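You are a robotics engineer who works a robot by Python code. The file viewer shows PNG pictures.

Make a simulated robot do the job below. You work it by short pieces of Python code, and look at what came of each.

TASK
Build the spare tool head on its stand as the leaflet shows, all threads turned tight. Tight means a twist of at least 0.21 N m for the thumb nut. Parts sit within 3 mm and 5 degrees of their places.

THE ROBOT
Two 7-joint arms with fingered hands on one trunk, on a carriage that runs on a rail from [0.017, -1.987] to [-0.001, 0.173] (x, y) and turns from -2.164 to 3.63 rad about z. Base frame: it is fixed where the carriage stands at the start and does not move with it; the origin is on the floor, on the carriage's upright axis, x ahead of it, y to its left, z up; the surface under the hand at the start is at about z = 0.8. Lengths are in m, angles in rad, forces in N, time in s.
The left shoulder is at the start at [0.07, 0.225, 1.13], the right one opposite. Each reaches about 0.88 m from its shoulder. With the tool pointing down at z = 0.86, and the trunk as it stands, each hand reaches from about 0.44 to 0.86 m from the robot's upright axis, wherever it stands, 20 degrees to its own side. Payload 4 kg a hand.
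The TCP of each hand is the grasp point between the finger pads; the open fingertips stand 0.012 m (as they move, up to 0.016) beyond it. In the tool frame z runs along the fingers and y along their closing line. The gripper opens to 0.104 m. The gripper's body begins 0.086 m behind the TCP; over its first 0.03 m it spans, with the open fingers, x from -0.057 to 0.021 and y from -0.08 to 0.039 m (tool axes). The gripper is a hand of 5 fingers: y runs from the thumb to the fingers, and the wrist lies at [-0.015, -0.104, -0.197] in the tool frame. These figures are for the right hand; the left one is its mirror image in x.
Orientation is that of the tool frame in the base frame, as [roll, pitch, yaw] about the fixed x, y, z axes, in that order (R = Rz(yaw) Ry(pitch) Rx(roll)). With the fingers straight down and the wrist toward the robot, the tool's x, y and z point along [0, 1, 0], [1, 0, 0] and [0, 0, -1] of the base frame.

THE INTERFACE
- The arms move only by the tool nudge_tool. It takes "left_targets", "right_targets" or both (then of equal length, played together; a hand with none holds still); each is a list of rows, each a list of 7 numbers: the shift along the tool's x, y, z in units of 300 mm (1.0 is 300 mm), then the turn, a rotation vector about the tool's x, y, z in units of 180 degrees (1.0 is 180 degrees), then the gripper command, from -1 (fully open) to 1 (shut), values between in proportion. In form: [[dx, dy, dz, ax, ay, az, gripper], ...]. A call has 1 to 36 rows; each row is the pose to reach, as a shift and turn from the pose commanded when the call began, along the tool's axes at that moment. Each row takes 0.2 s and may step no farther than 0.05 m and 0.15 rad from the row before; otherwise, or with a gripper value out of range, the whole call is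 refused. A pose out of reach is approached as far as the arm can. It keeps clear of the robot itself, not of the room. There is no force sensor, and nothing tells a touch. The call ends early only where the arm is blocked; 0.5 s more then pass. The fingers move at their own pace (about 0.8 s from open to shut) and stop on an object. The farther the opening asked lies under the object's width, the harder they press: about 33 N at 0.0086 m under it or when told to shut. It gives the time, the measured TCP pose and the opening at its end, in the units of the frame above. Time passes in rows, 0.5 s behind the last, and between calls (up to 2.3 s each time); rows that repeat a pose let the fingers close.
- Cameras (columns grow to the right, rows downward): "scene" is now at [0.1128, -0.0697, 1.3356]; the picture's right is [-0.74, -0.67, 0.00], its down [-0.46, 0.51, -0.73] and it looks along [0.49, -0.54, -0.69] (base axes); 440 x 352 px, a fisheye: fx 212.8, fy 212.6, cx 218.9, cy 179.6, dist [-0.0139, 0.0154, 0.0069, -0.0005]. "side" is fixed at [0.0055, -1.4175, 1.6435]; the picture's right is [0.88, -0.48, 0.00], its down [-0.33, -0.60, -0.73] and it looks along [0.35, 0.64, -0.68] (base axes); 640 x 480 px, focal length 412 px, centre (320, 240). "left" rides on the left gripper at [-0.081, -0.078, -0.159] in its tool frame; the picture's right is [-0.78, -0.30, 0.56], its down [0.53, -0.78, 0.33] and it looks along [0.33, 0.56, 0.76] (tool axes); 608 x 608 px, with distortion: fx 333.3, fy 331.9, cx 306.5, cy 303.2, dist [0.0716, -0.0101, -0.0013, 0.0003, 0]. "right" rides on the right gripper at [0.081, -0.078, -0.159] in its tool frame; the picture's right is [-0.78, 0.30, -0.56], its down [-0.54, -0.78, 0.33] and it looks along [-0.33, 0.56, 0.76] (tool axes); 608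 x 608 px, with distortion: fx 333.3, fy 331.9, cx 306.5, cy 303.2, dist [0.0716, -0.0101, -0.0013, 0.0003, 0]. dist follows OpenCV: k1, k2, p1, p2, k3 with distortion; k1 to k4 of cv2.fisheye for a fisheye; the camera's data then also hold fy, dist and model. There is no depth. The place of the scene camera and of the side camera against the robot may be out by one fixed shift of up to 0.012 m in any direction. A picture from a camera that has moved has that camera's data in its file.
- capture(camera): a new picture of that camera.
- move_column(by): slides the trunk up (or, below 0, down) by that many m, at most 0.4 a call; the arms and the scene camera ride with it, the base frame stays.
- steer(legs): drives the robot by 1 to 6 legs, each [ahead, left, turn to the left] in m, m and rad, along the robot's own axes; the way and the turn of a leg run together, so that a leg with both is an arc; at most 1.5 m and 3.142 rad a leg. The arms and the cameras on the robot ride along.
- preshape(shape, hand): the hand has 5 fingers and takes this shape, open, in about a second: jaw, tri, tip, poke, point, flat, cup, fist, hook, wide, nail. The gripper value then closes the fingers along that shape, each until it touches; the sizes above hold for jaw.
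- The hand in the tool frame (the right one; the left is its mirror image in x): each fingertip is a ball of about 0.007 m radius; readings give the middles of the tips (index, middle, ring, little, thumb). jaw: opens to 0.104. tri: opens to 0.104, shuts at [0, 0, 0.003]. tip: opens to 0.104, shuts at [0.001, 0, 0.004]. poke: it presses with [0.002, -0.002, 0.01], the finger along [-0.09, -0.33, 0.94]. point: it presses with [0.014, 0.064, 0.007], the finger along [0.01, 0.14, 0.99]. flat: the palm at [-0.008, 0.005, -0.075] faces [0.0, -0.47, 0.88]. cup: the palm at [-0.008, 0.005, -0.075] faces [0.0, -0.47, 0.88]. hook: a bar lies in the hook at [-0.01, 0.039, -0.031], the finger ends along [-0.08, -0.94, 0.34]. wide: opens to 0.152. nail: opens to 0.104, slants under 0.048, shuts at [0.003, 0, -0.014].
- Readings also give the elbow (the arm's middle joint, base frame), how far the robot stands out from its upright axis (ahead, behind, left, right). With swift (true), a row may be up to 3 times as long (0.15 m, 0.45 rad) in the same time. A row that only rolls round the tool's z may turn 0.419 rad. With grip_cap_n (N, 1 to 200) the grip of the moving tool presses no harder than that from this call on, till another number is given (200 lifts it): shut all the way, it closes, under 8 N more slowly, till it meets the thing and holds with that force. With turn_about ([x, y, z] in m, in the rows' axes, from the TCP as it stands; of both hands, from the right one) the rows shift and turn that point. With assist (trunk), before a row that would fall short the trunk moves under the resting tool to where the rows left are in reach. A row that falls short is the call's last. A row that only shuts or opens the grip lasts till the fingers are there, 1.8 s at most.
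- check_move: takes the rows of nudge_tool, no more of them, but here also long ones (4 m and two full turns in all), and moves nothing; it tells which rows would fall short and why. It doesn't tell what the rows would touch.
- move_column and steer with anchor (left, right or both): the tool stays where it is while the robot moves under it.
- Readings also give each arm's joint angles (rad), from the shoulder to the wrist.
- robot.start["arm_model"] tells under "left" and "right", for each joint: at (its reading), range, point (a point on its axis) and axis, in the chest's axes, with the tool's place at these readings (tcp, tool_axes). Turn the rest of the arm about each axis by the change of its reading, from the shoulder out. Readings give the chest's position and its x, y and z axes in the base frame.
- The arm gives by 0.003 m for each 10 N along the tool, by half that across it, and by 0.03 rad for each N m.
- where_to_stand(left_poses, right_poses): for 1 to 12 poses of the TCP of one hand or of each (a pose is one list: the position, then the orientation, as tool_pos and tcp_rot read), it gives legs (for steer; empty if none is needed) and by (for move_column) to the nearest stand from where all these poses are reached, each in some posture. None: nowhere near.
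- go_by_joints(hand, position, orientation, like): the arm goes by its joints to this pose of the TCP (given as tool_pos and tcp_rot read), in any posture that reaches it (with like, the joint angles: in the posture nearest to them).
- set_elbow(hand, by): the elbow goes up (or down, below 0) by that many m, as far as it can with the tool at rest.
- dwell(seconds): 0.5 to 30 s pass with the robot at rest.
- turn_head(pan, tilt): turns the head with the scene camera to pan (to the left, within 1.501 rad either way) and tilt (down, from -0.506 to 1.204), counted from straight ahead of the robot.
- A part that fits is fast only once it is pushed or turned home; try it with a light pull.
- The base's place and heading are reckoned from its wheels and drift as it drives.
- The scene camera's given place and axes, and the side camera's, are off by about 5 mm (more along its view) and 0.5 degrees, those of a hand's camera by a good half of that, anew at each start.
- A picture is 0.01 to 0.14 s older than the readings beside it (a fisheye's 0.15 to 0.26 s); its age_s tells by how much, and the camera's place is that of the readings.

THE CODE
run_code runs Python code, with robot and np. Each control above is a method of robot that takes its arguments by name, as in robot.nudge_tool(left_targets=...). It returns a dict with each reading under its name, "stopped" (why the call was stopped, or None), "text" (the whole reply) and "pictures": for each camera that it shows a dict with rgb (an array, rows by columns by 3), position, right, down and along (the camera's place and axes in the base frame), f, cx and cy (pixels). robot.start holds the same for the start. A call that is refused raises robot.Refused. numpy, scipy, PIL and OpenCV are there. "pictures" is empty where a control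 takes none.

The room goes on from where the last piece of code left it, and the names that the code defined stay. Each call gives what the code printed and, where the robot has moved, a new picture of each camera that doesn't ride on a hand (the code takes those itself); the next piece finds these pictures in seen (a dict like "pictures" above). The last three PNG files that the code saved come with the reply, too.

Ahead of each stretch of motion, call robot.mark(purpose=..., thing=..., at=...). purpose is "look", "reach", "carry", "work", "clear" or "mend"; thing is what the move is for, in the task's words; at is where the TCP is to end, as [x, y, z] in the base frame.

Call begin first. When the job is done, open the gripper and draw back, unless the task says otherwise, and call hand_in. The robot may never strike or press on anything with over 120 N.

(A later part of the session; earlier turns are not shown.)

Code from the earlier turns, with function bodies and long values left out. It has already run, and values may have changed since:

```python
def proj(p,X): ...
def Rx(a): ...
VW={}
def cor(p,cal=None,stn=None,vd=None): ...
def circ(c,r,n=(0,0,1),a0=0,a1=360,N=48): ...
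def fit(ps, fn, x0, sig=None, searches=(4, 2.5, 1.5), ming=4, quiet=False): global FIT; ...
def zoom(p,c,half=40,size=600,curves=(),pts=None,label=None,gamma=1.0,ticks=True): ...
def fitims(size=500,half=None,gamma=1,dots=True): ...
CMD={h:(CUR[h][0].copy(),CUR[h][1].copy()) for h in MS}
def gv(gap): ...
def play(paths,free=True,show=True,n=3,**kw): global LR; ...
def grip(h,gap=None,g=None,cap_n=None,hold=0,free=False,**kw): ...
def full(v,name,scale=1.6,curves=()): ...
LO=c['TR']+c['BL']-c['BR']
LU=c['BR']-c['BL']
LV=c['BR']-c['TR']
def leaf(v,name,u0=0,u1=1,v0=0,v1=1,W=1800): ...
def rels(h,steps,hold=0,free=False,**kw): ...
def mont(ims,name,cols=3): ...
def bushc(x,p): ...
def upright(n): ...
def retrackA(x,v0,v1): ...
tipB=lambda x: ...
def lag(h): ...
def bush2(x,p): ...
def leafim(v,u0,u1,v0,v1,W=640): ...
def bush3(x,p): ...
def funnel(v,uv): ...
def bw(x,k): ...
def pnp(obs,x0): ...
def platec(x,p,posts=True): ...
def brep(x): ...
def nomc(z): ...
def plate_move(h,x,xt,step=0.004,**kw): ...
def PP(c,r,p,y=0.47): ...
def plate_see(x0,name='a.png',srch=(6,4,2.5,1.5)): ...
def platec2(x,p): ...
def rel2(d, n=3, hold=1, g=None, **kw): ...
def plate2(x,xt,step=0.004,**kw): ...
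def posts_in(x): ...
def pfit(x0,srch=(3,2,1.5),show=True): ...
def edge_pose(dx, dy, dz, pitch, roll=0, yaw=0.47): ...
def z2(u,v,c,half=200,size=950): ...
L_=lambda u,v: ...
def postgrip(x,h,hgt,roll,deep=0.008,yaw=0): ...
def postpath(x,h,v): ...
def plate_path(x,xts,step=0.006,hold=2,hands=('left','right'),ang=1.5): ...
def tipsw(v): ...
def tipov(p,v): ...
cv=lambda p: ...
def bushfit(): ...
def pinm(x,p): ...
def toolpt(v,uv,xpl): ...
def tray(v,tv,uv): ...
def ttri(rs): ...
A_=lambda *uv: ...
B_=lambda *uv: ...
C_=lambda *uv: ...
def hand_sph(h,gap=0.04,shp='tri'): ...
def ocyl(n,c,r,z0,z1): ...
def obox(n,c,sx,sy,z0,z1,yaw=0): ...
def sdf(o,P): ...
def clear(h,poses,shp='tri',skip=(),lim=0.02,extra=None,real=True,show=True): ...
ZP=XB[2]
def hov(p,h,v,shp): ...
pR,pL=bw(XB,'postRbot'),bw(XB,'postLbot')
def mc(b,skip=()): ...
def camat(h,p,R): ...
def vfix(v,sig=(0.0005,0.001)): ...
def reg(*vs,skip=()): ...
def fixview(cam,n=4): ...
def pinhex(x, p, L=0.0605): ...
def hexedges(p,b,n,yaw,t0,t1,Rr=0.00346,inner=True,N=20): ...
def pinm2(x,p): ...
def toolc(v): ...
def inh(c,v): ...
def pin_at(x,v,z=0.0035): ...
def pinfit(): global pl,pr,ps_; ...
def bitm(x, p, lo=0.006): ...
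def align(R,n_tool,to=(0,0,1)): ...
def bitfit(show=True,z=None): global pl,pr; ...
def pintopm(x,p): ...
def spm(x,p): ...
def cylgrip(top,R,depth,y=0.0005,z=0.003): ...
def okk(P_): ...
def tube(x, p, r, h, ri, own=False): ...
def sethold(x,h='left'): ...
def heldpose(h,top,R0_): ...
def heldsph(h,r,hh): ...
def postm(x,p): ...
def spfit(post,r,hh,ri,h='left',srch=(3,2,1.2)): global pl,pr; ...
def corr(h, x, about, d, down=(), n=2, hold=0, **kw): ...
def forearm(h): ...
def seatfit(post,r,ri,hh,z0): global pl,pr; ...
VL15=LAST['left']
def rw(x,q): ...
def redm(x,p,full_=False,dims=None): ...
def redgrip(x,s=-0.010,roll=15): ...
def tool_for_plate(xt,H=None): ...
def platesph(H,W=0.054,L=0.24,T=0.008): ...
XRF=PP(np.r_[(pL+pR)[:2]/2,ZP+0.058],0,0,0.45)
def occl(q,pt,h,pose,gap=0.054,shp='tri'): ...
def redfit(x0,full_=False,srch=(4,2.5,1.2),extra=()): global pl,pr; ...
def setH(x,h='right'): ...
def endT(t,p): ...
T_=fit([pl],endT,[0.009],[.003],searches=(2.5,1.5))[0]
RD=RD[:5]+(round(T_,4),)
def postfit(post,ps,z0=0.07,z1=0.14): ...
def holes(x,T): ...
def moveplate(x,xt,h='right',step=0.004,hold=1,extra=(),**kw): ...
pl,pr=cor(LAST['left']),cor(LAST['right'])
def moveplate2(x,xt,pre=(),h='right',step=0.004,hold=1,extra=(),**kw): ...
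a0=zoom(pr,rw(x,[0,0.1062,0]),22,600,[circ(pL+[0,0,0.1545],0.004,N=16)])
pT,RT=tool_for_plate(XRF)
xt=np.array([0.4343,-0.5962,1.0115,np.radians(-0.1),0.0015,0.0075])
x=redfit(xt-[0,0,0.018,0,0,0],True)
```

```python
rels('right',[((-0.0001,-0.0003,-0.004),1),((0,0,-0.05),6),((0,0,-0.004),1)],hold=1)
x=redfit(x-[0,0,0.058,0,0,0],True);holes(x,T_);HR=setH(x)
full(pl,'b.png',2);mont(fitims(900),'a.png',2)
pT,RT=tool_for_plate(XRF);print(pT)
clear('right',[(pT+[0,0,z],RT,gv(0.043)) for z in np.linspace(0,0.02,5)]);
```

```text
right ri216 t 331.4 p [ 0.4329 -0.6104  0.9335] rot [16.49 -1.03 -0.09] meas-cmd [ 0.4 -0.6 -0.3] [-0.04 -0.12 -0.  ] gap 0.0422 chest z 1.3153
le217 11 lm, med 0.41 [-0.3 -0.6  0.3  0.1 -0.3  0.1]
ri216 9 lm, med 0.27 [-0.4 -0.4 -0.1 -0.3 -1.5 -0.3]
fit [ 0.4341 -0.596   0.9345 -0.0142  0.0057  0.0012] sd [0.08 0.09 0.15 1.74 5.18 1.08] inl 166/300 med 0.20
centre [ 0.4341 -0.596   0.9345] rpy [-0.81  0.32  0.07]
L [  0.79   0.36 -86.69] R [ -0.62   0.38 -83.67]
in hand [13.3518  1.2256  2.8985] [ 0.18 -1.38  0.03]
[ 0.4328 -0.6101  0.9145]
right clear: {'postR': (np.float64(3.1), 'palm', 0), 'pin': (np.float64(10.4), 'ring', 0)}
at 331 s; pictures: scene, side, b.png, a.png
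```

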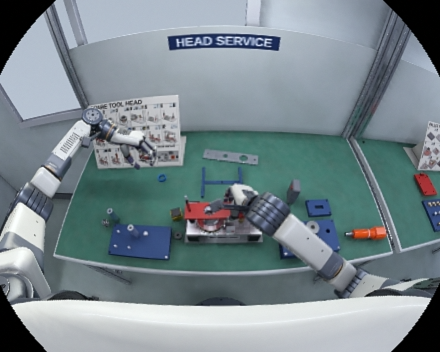

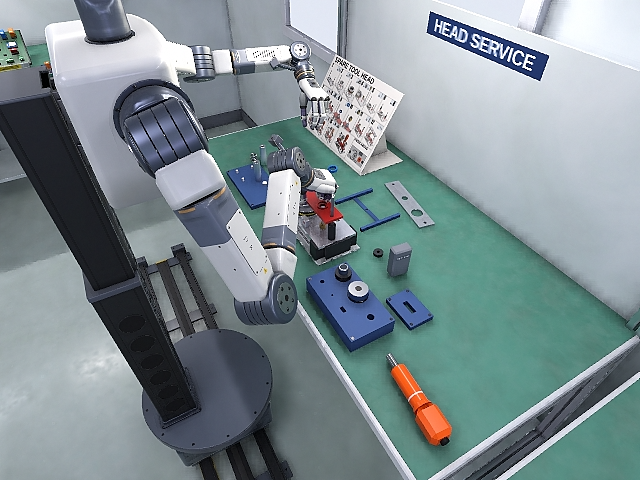

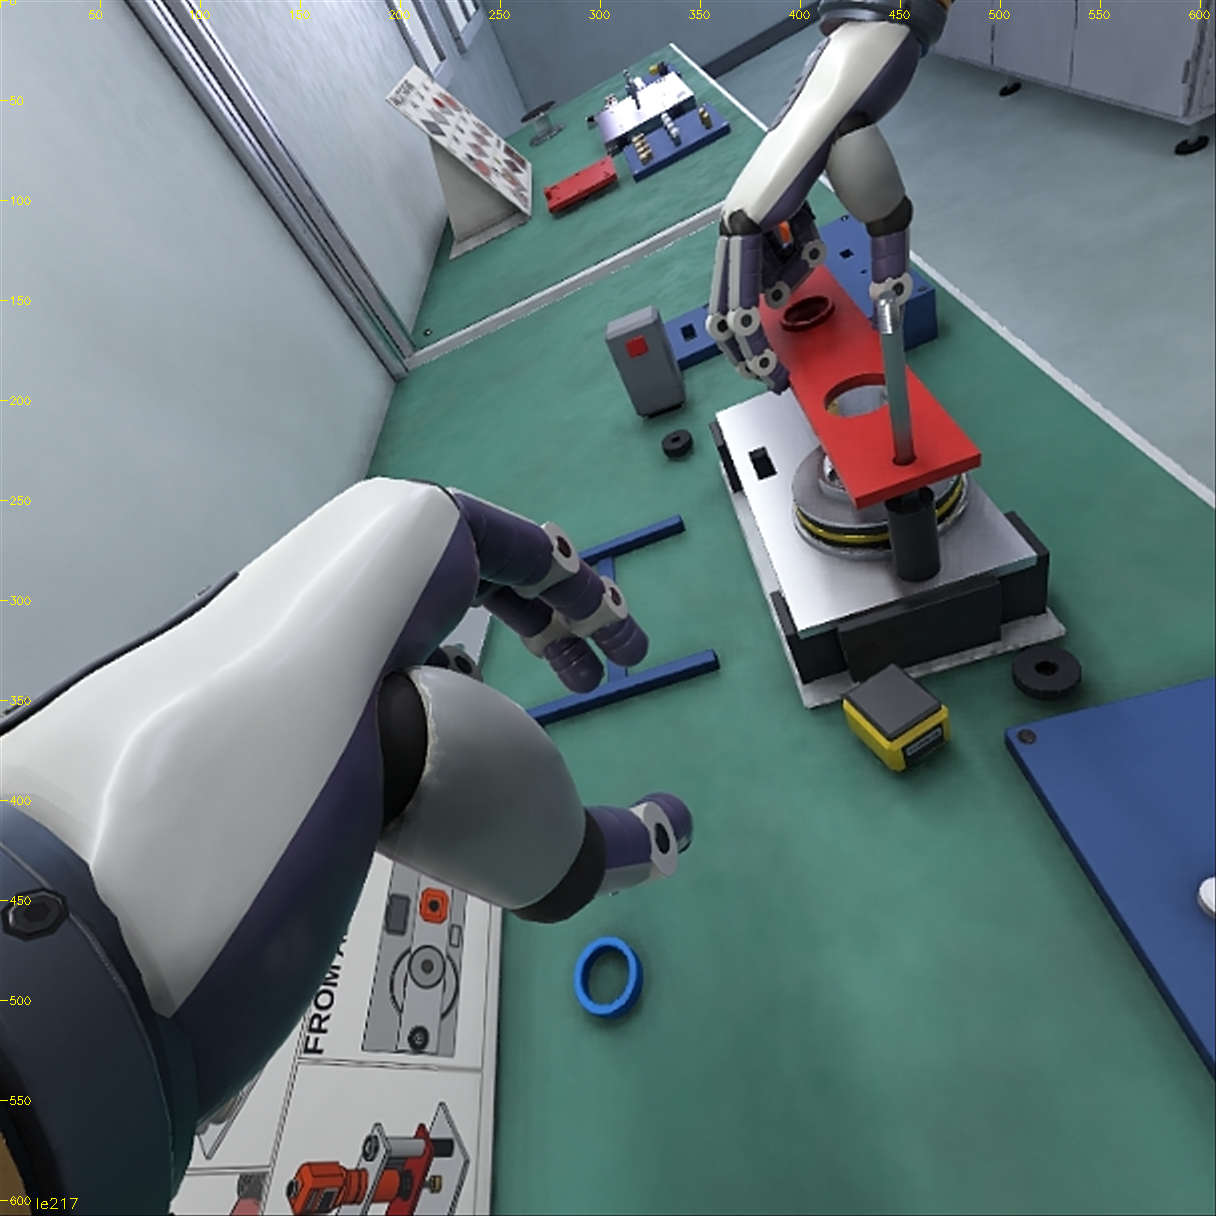

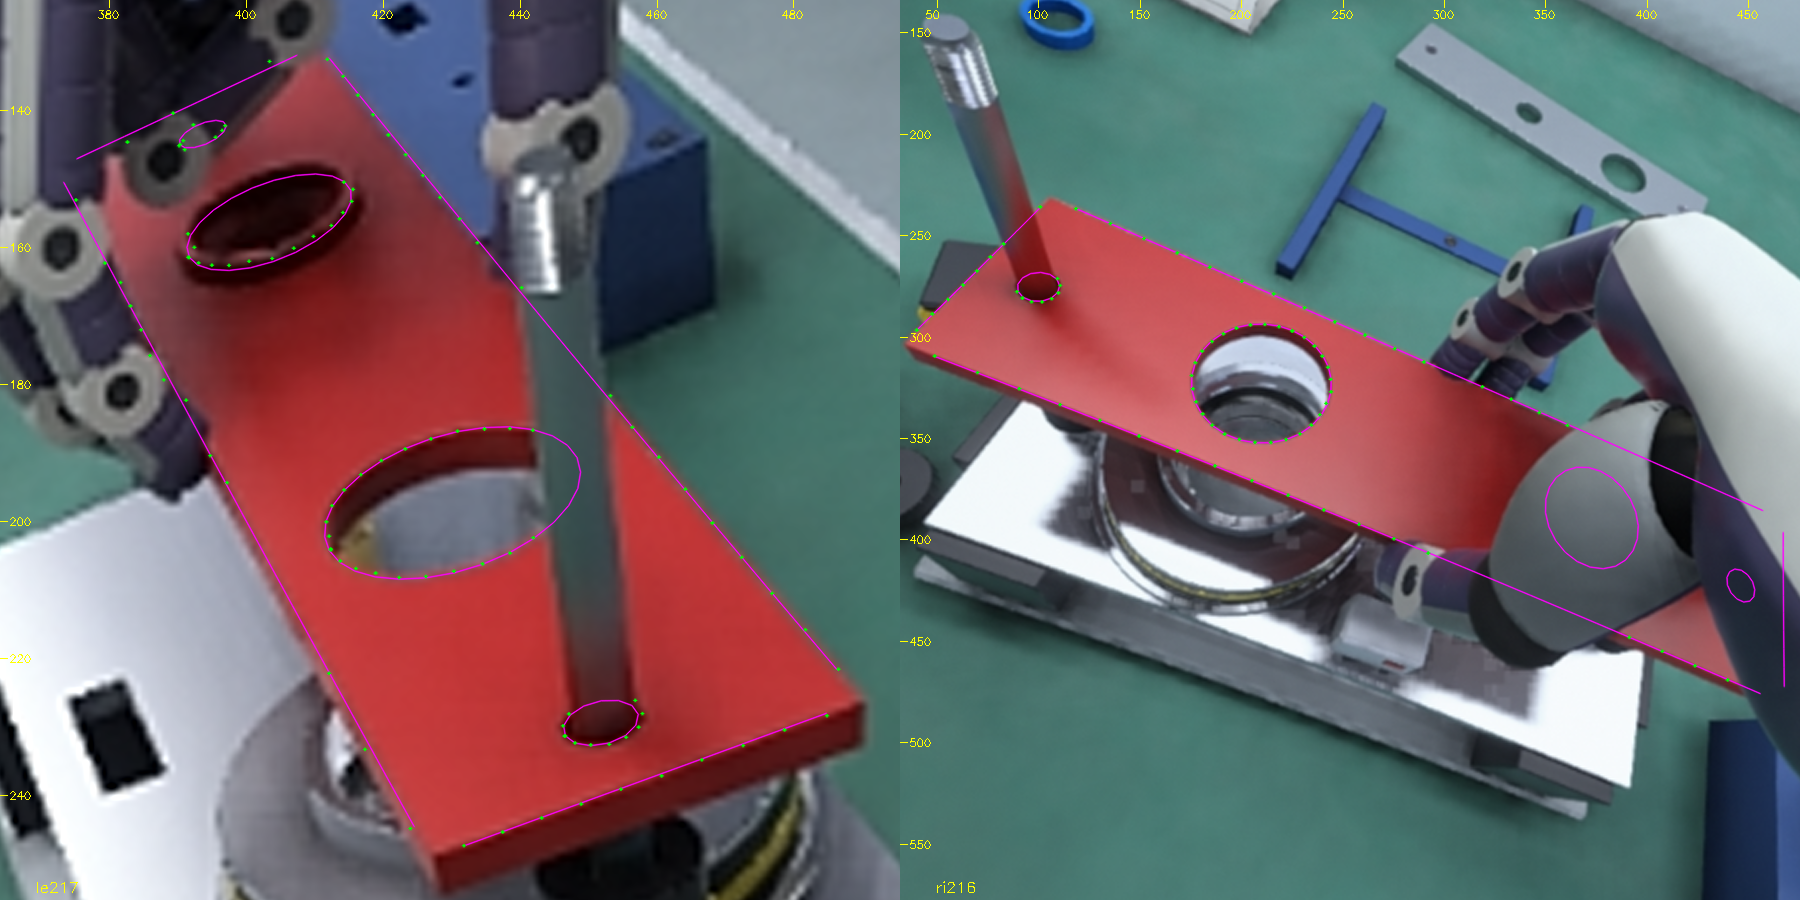

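```python
p,R=CMD['right'];v=[]
for i,(dz,dr) in enumerate([(3,0),(7,0),(11,0.3),(14,0.8),(17,1.3),(18.5,1.6)]): v.append((p+[0,0.0002,-dz/1000],Rx(-dr)@R,1.0))
clear('right',[(q[0],q[1],gv(0.043)) for q in v]);
play({'right':v+[v[-1]]},free=False)
x=redfit(XRF,True);holes(x,T_);HR=setH(x);print((x[2]-ZP)*1000)
full(pl,'b.png',2);mont(fitims(900),'a.png',2)
```

```text
right clear: {'postR': (np.float64(4.9), 'palm', 1), 'pin': (np.float64(12.7), 'ring', 5)}
right ri218 t 332.9 p [ 0.4341 -0.6102  0.914 ] rot [15.06 -0.9   0.07] meas-cmd [ 1.7 -0.6 -1.3] [0.12 0.01 0.14] gap 0.0421 chest z 1.3153
le219 9 lm, med 0.37 [-0.4 -0.4  0.5  0.3 -0.3 -0.2]
ri218 6 lm, med 0.24 [-0.4  0.2 -0.8  0.3 -0.4  0. ]
fit [ 0.4344 -0.5965  0.9159 -0.0103  0.0138  0.0028] sd [0.08 0.1  0.16 1.85 5.31 1.13] inl 163/300 med 0.17
centre [ 0.4344 -0.5965  0.9159] rpy [-0.59  0.79  0.16]
L [   0.89   -0.13 -104.89] R [  -0.18   -0.12 -102.72]
in hand [13.1278  0.9966  2.0437] [0.37 1.69 0.15]
58.12219170739241
at 333 s; pictures: scene, side, b.png, a.png
```

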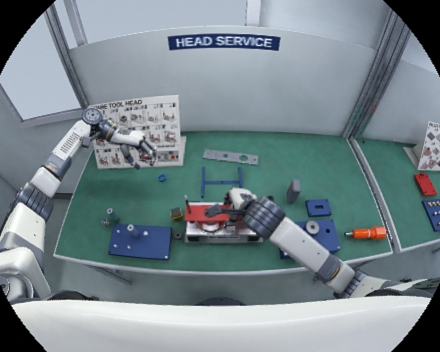

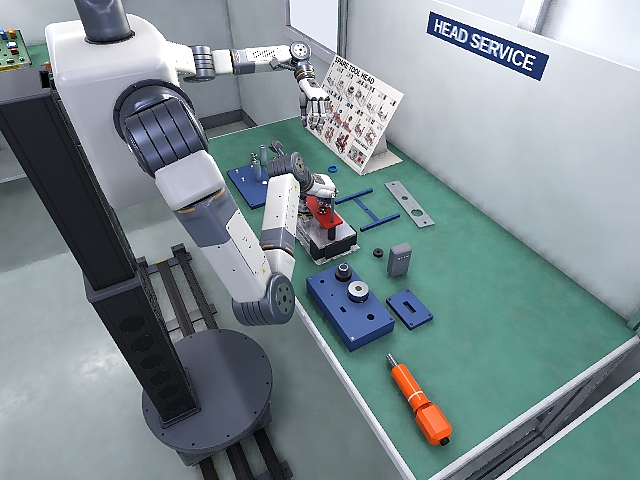

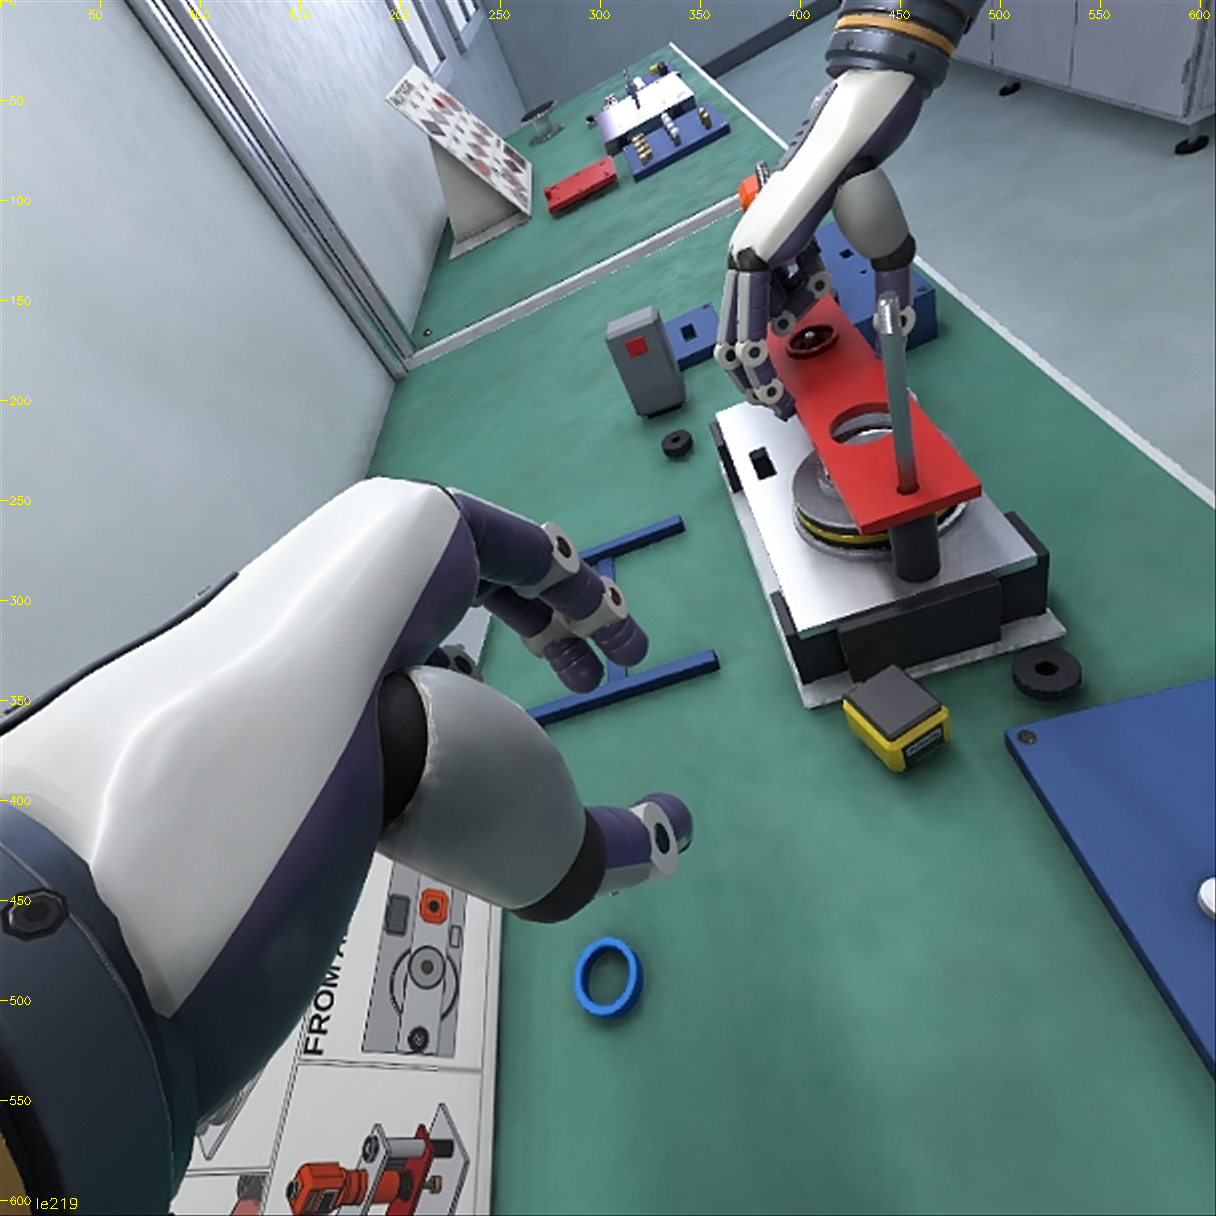

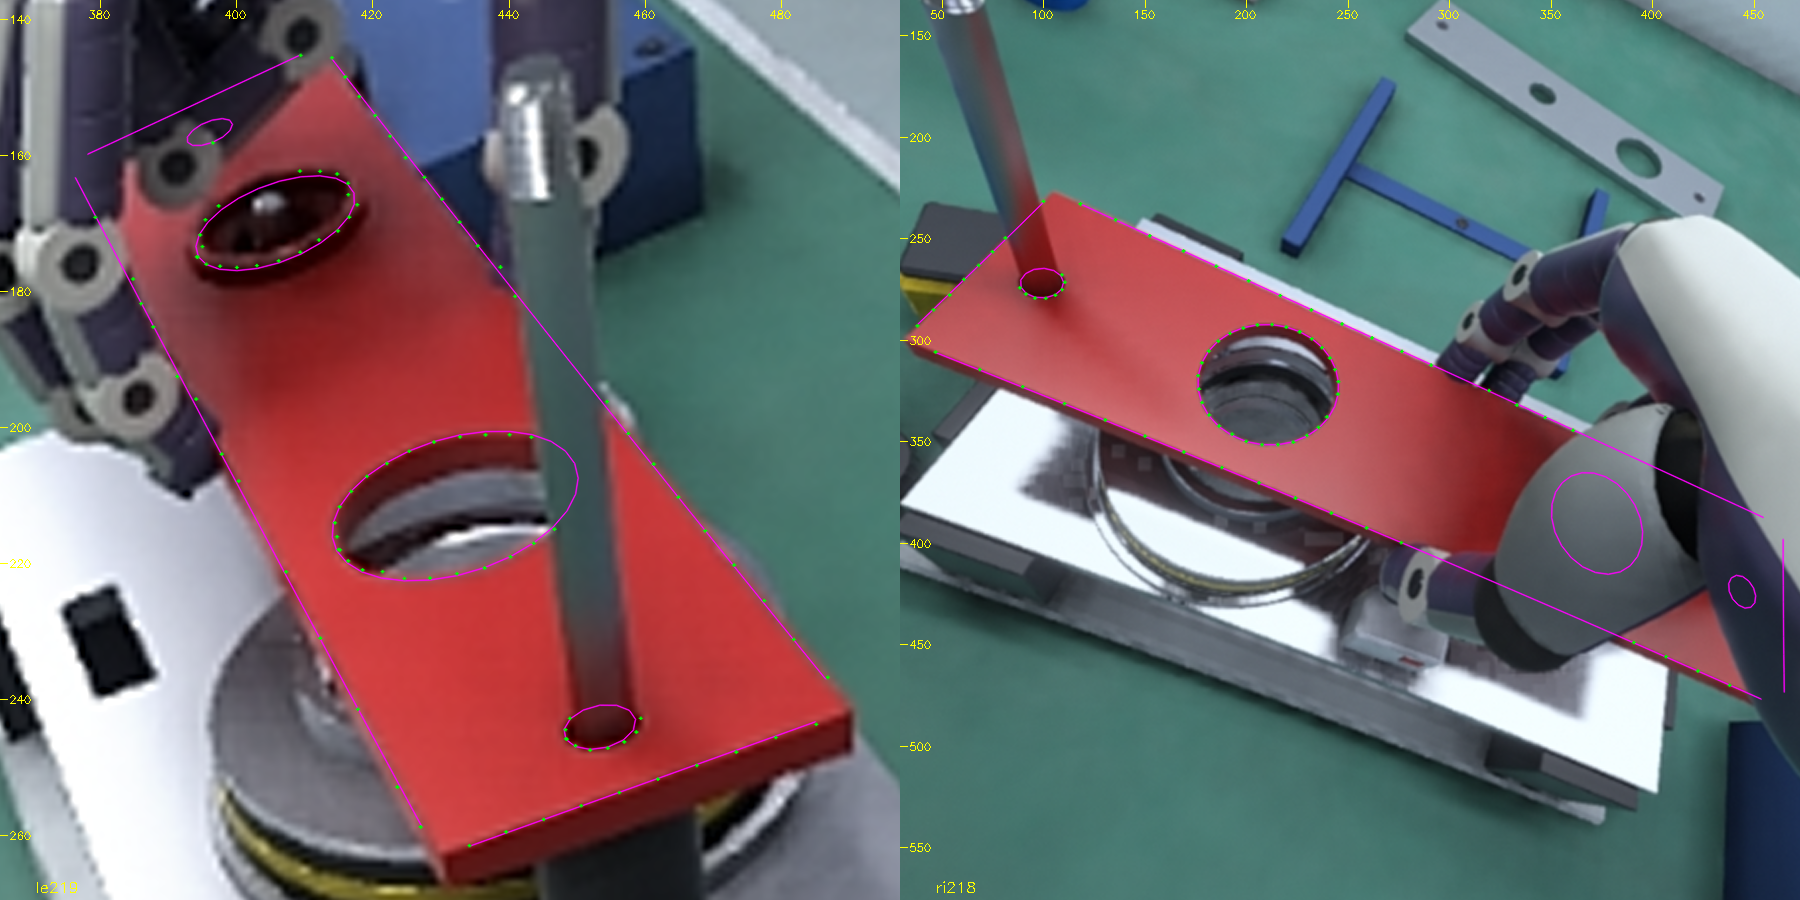

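```python
robot.mark(purpose="clear",thing="red plate",at=[0.433,-0.605,1.03])
grip('right',0.066)
x=redfit(XRF,True);holes(x,T_);print((x[2]-ZP)*1000)
mont(fitims(900),'a.png',2)
leaf(VL15,'b.png',W=1900)
```

```text
right ri220 t 334.3 p [ 0.4326 -0.6087  0.9143] rot [15.2  -0.85  0.07] meas-cmd [ 0.1  0.8 -0.9] [0.27 0.07 0.13] gap 0.0667 chest z 1.3153
 tips [[0.0083, 0.0401, 0.0043], [-0.0095, 0.0398, 0.0041], [-0.025, -0.0074, -0.0576], [-0.0358, -0.0076, -0.062], [0.0004, -0.0411, 0.0032]]
le221 9 lm, med 0.80 [-0.4 -0.4  0.5  0.2 -0.3 -0.2]
ri220 9 lm, med 0.21 [-0.2 -0.1 -0.7  0.7  0.8 -0.7]
Traceback (most recent call last):
  File "code174", line 3, in <module>
    x=redfit(XRF,True);holes(x,T_);print((x[2]-ZP)*1000)
  File "code160", line 6, in redfit
    x=fit([pl,pr,*extra],lambda x,p:redm(x,p,full_,dims=RD),x0,[.002]*3+[.02]*3,searches=srch,ming=6);print('centre',x[:3],'rpy',np.round(Rot.from_rotvec(x[3:6]).as_euler('xyz',degrees=True),2));return x
  File "code11", line 55, in fit
    r=least_squares(f,x[fr],x_scale=np.minimum(sig[fr],np.maximum(np.abs(x0[fr])*0.01,0.001)));x[fr]=r.x
  File "code11", line 51, in f
    o.append(np.nan_to_num(((proj(p,np.concatenate(fn(xx,p)))-e[0])*e[1]).sum(1)[e[2]]))
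                             ~~~~~~~~~~~~~~~~~~~~~~~~~~~~~~~~^~~~~
ValueError: operands could not be broadcast together with shapes (174,2) (150,2)
at 334 s; pictures: scene, side
```

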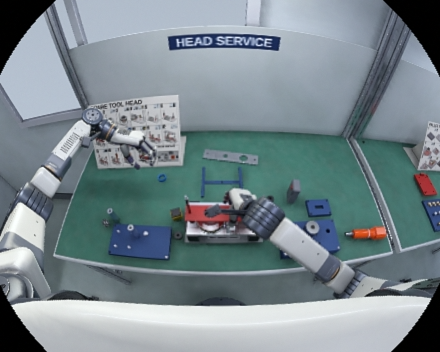

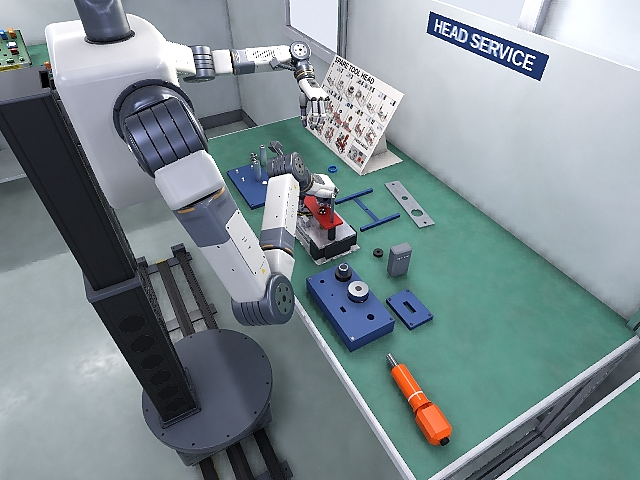

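```python
x=fit([pl,pr],lambda x,p:redm(x,p,True,dims=RD)[:8],XRF,[.002]*3+[.02]*3,searches=(3,2,1.2),ming=6);holes(x,T_);print((x[2]-ZP)*1000)
mont(fitims(900),'a.png',2)
leaf(VL15,'b.png',W=1900)
```

```text
fit [ 0.4345 -0.5959  0.9153 -0.0011  0.0117  0.004 ] sd [0.08 0.09 0.15 1.79 4.81 1.07] inl 176/300 med 0.16
L [   0.88    0.56 -104.56] R [   0.06    0.55 -104.34]
57.47787998894438
at 334 s; pictures: a.png, b.png
```

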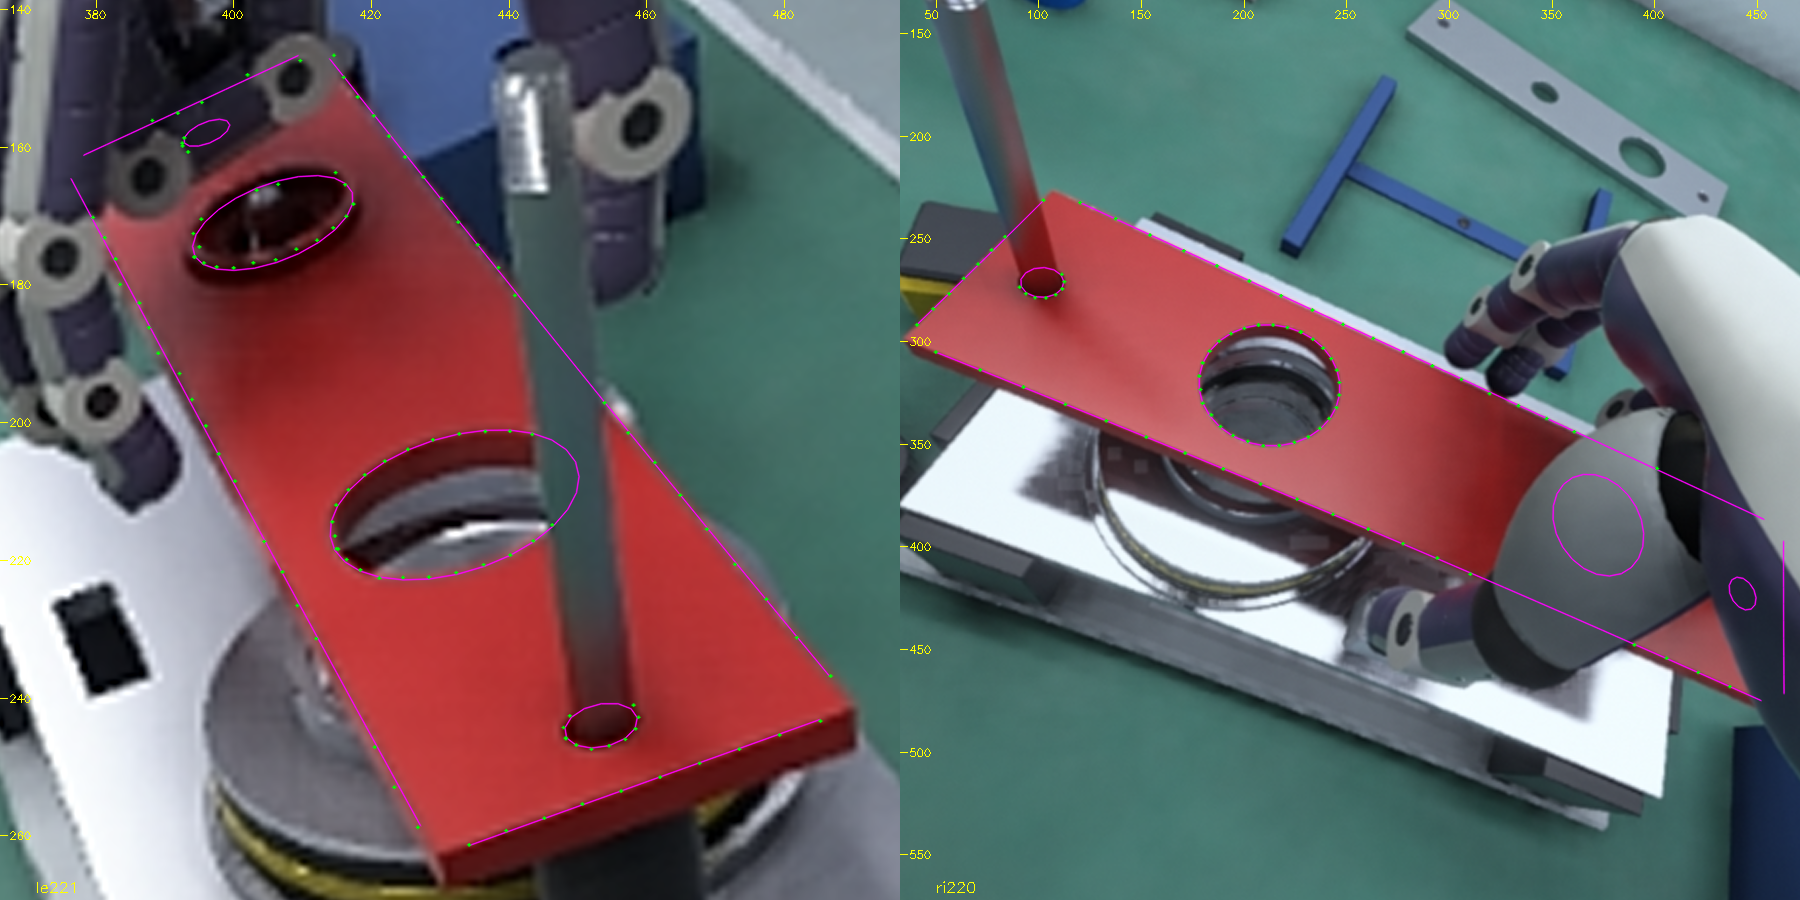

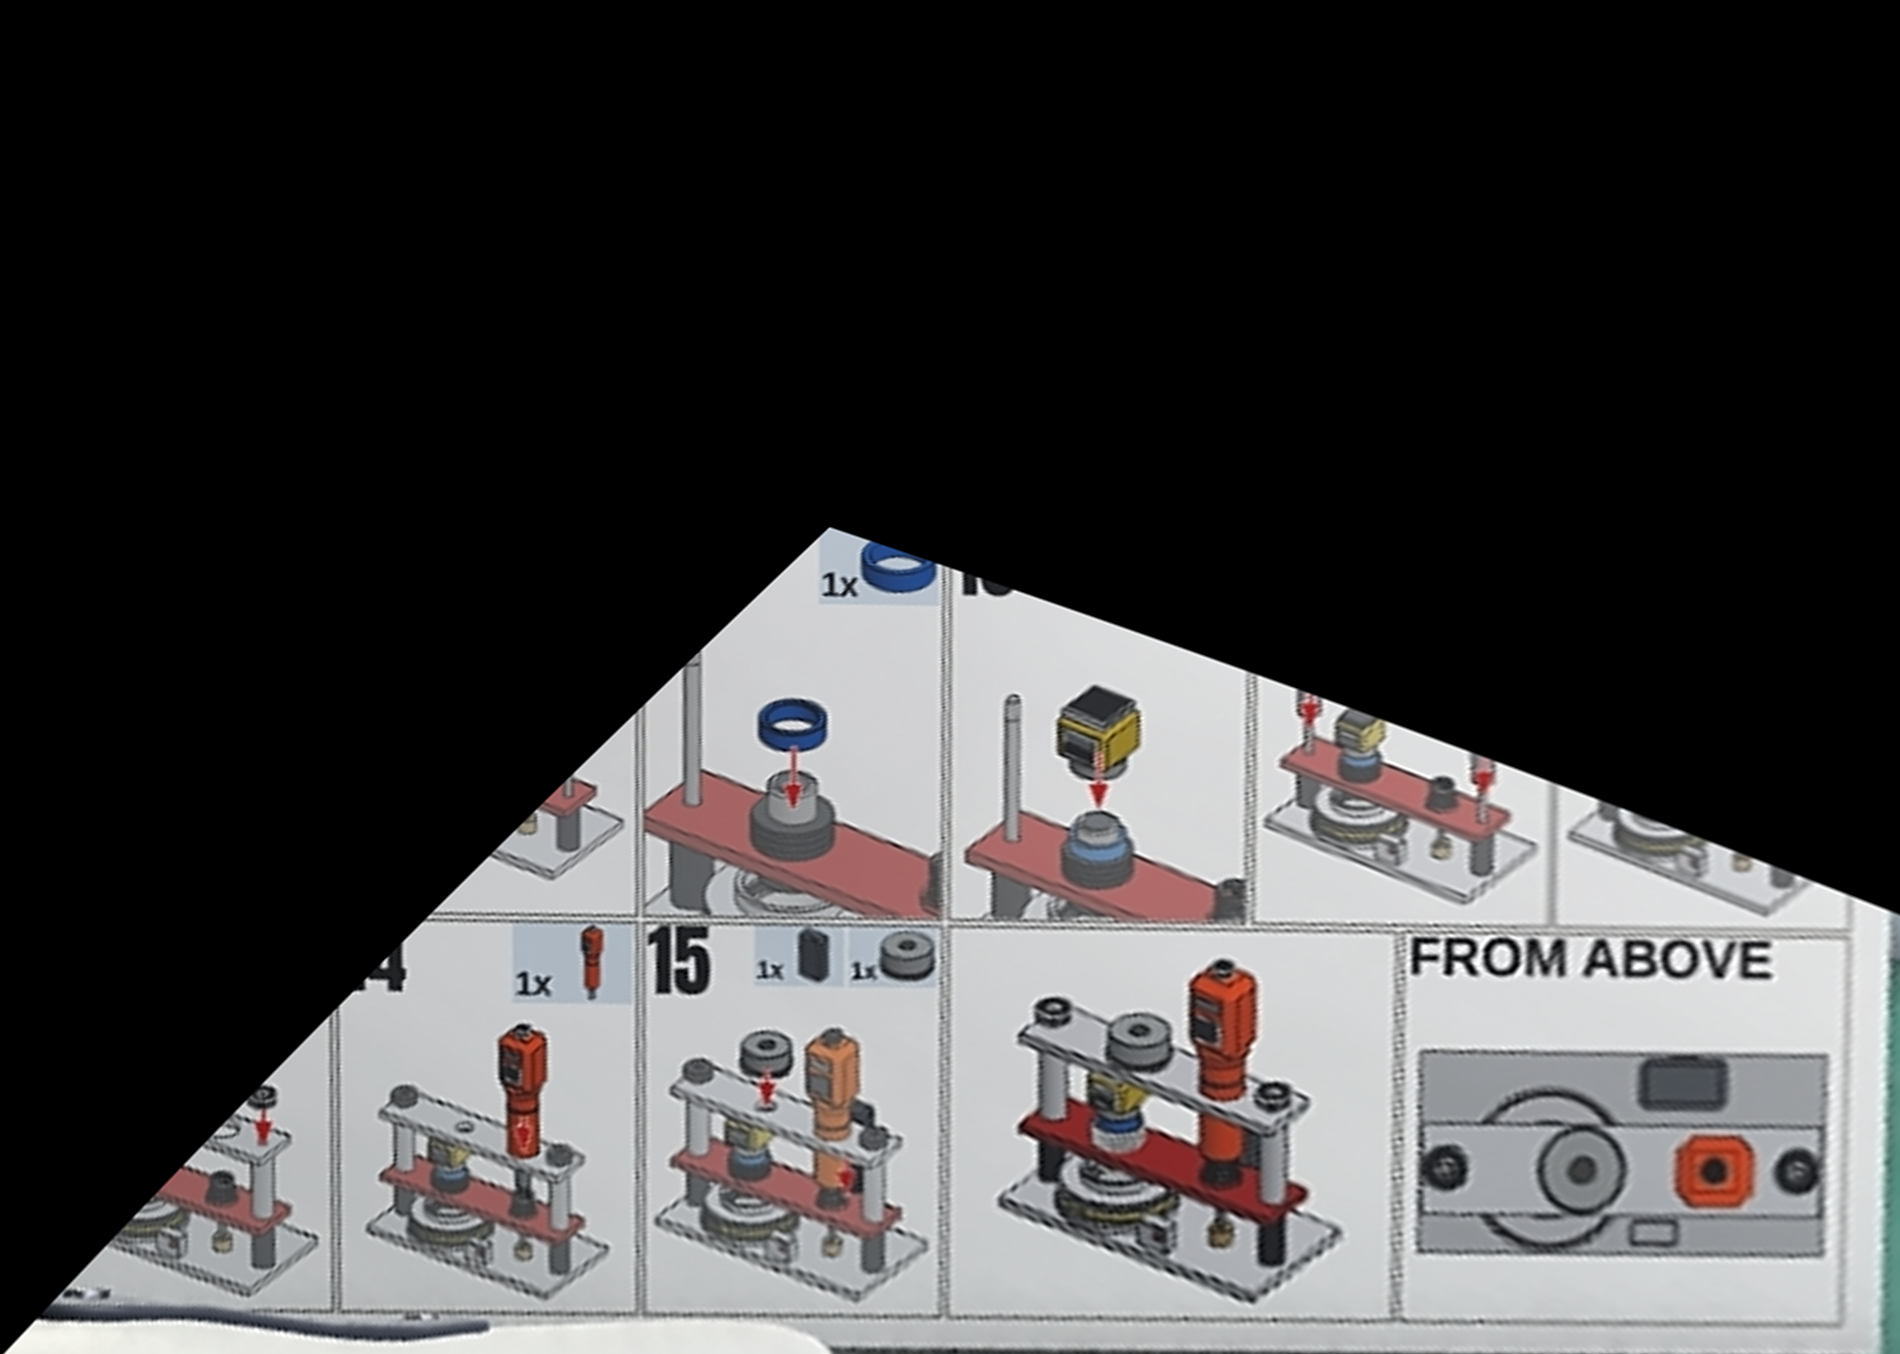

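```python
XRED=np.array([0.4342,-0.5962,ZP+0.0575,0,0,0.0055])
def bestviews(P,k=6,maxang=None,n=None,cams=('le','ri'),lo=0,hi=1e9):
    o=[]
    for v in VW:
        if v[:2] not in cams: continue
        try: i=int(v[2:])
        except: continue
        if not lo<=i<=hi: continue
        p=cor(v);u=proj(p,np.atleast_2d(P))[0];d=np.asarray(P)-p['position'];L=np.linalg.norm(d)
        if d@p['along']<0.6*L or not(15<u[0]<593 and 15<u[1]<593): continue
        sc=L
        if n is not None: sc=L/np.sqrt(max(abs(d@n)/L,0.05))
        o.append((sc,v,np.round(u),L))
    o.sort(key=lambda t:t[0]);r=[];seen=[]
    for t in o:
        c=cor(t[1])['position']
        if any(np.linalg.norm(c-s)<0.025 for s in seen): continue
        seen.append(c);r.append(t[1])
        if len(r)==k:break
    return r
nl=np.cross(LU,LV);nl/=np.linalg.norm(nl)
vs=bestviews(LO+LU*0.26+LV*0.55,6,n=nl);print(vs)
mont([leafim(v,0.17,0.35,0.37,0.69,500) for v in vs],'a.png',3)
SP=np.array([0.4286,-0.1437,0.812]);vs=bestviews(SP,12);print(vs)
mont([zoom(cor(v),SP,0.035*333/np.linalg.norm(SP-cor(v)['position']),450,gamma=0.7) for v in vs],'b.png',4)
LE=np.array([0.3972,-0.8278,0.862]);vs=bestviews(LE,12);print(vs)
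mont([zoom(cor(v),LE,0.04*333/np.linalg.norm(LE-cor(v)['position']),450,gamma=0.7) for v in vs],'c.png',4)
```

```text
['le0', 'le12', 'le14', 'le16', 'le1', 'le2']
['le186', 'le13', 'le12', 'le16', 'le104', 'le98', 'le93', 'ri30', 'le87', 'le22', 'ri28', 'le86']
['ri40', 'ri39', 'ri153', 'le184', 'ri143', 'le62', 'ri107', 'ri161', 'le181', 'ri129', 'ri218', 'ri55']
at 334 s; pictures: a.png, b.png, c.png
```

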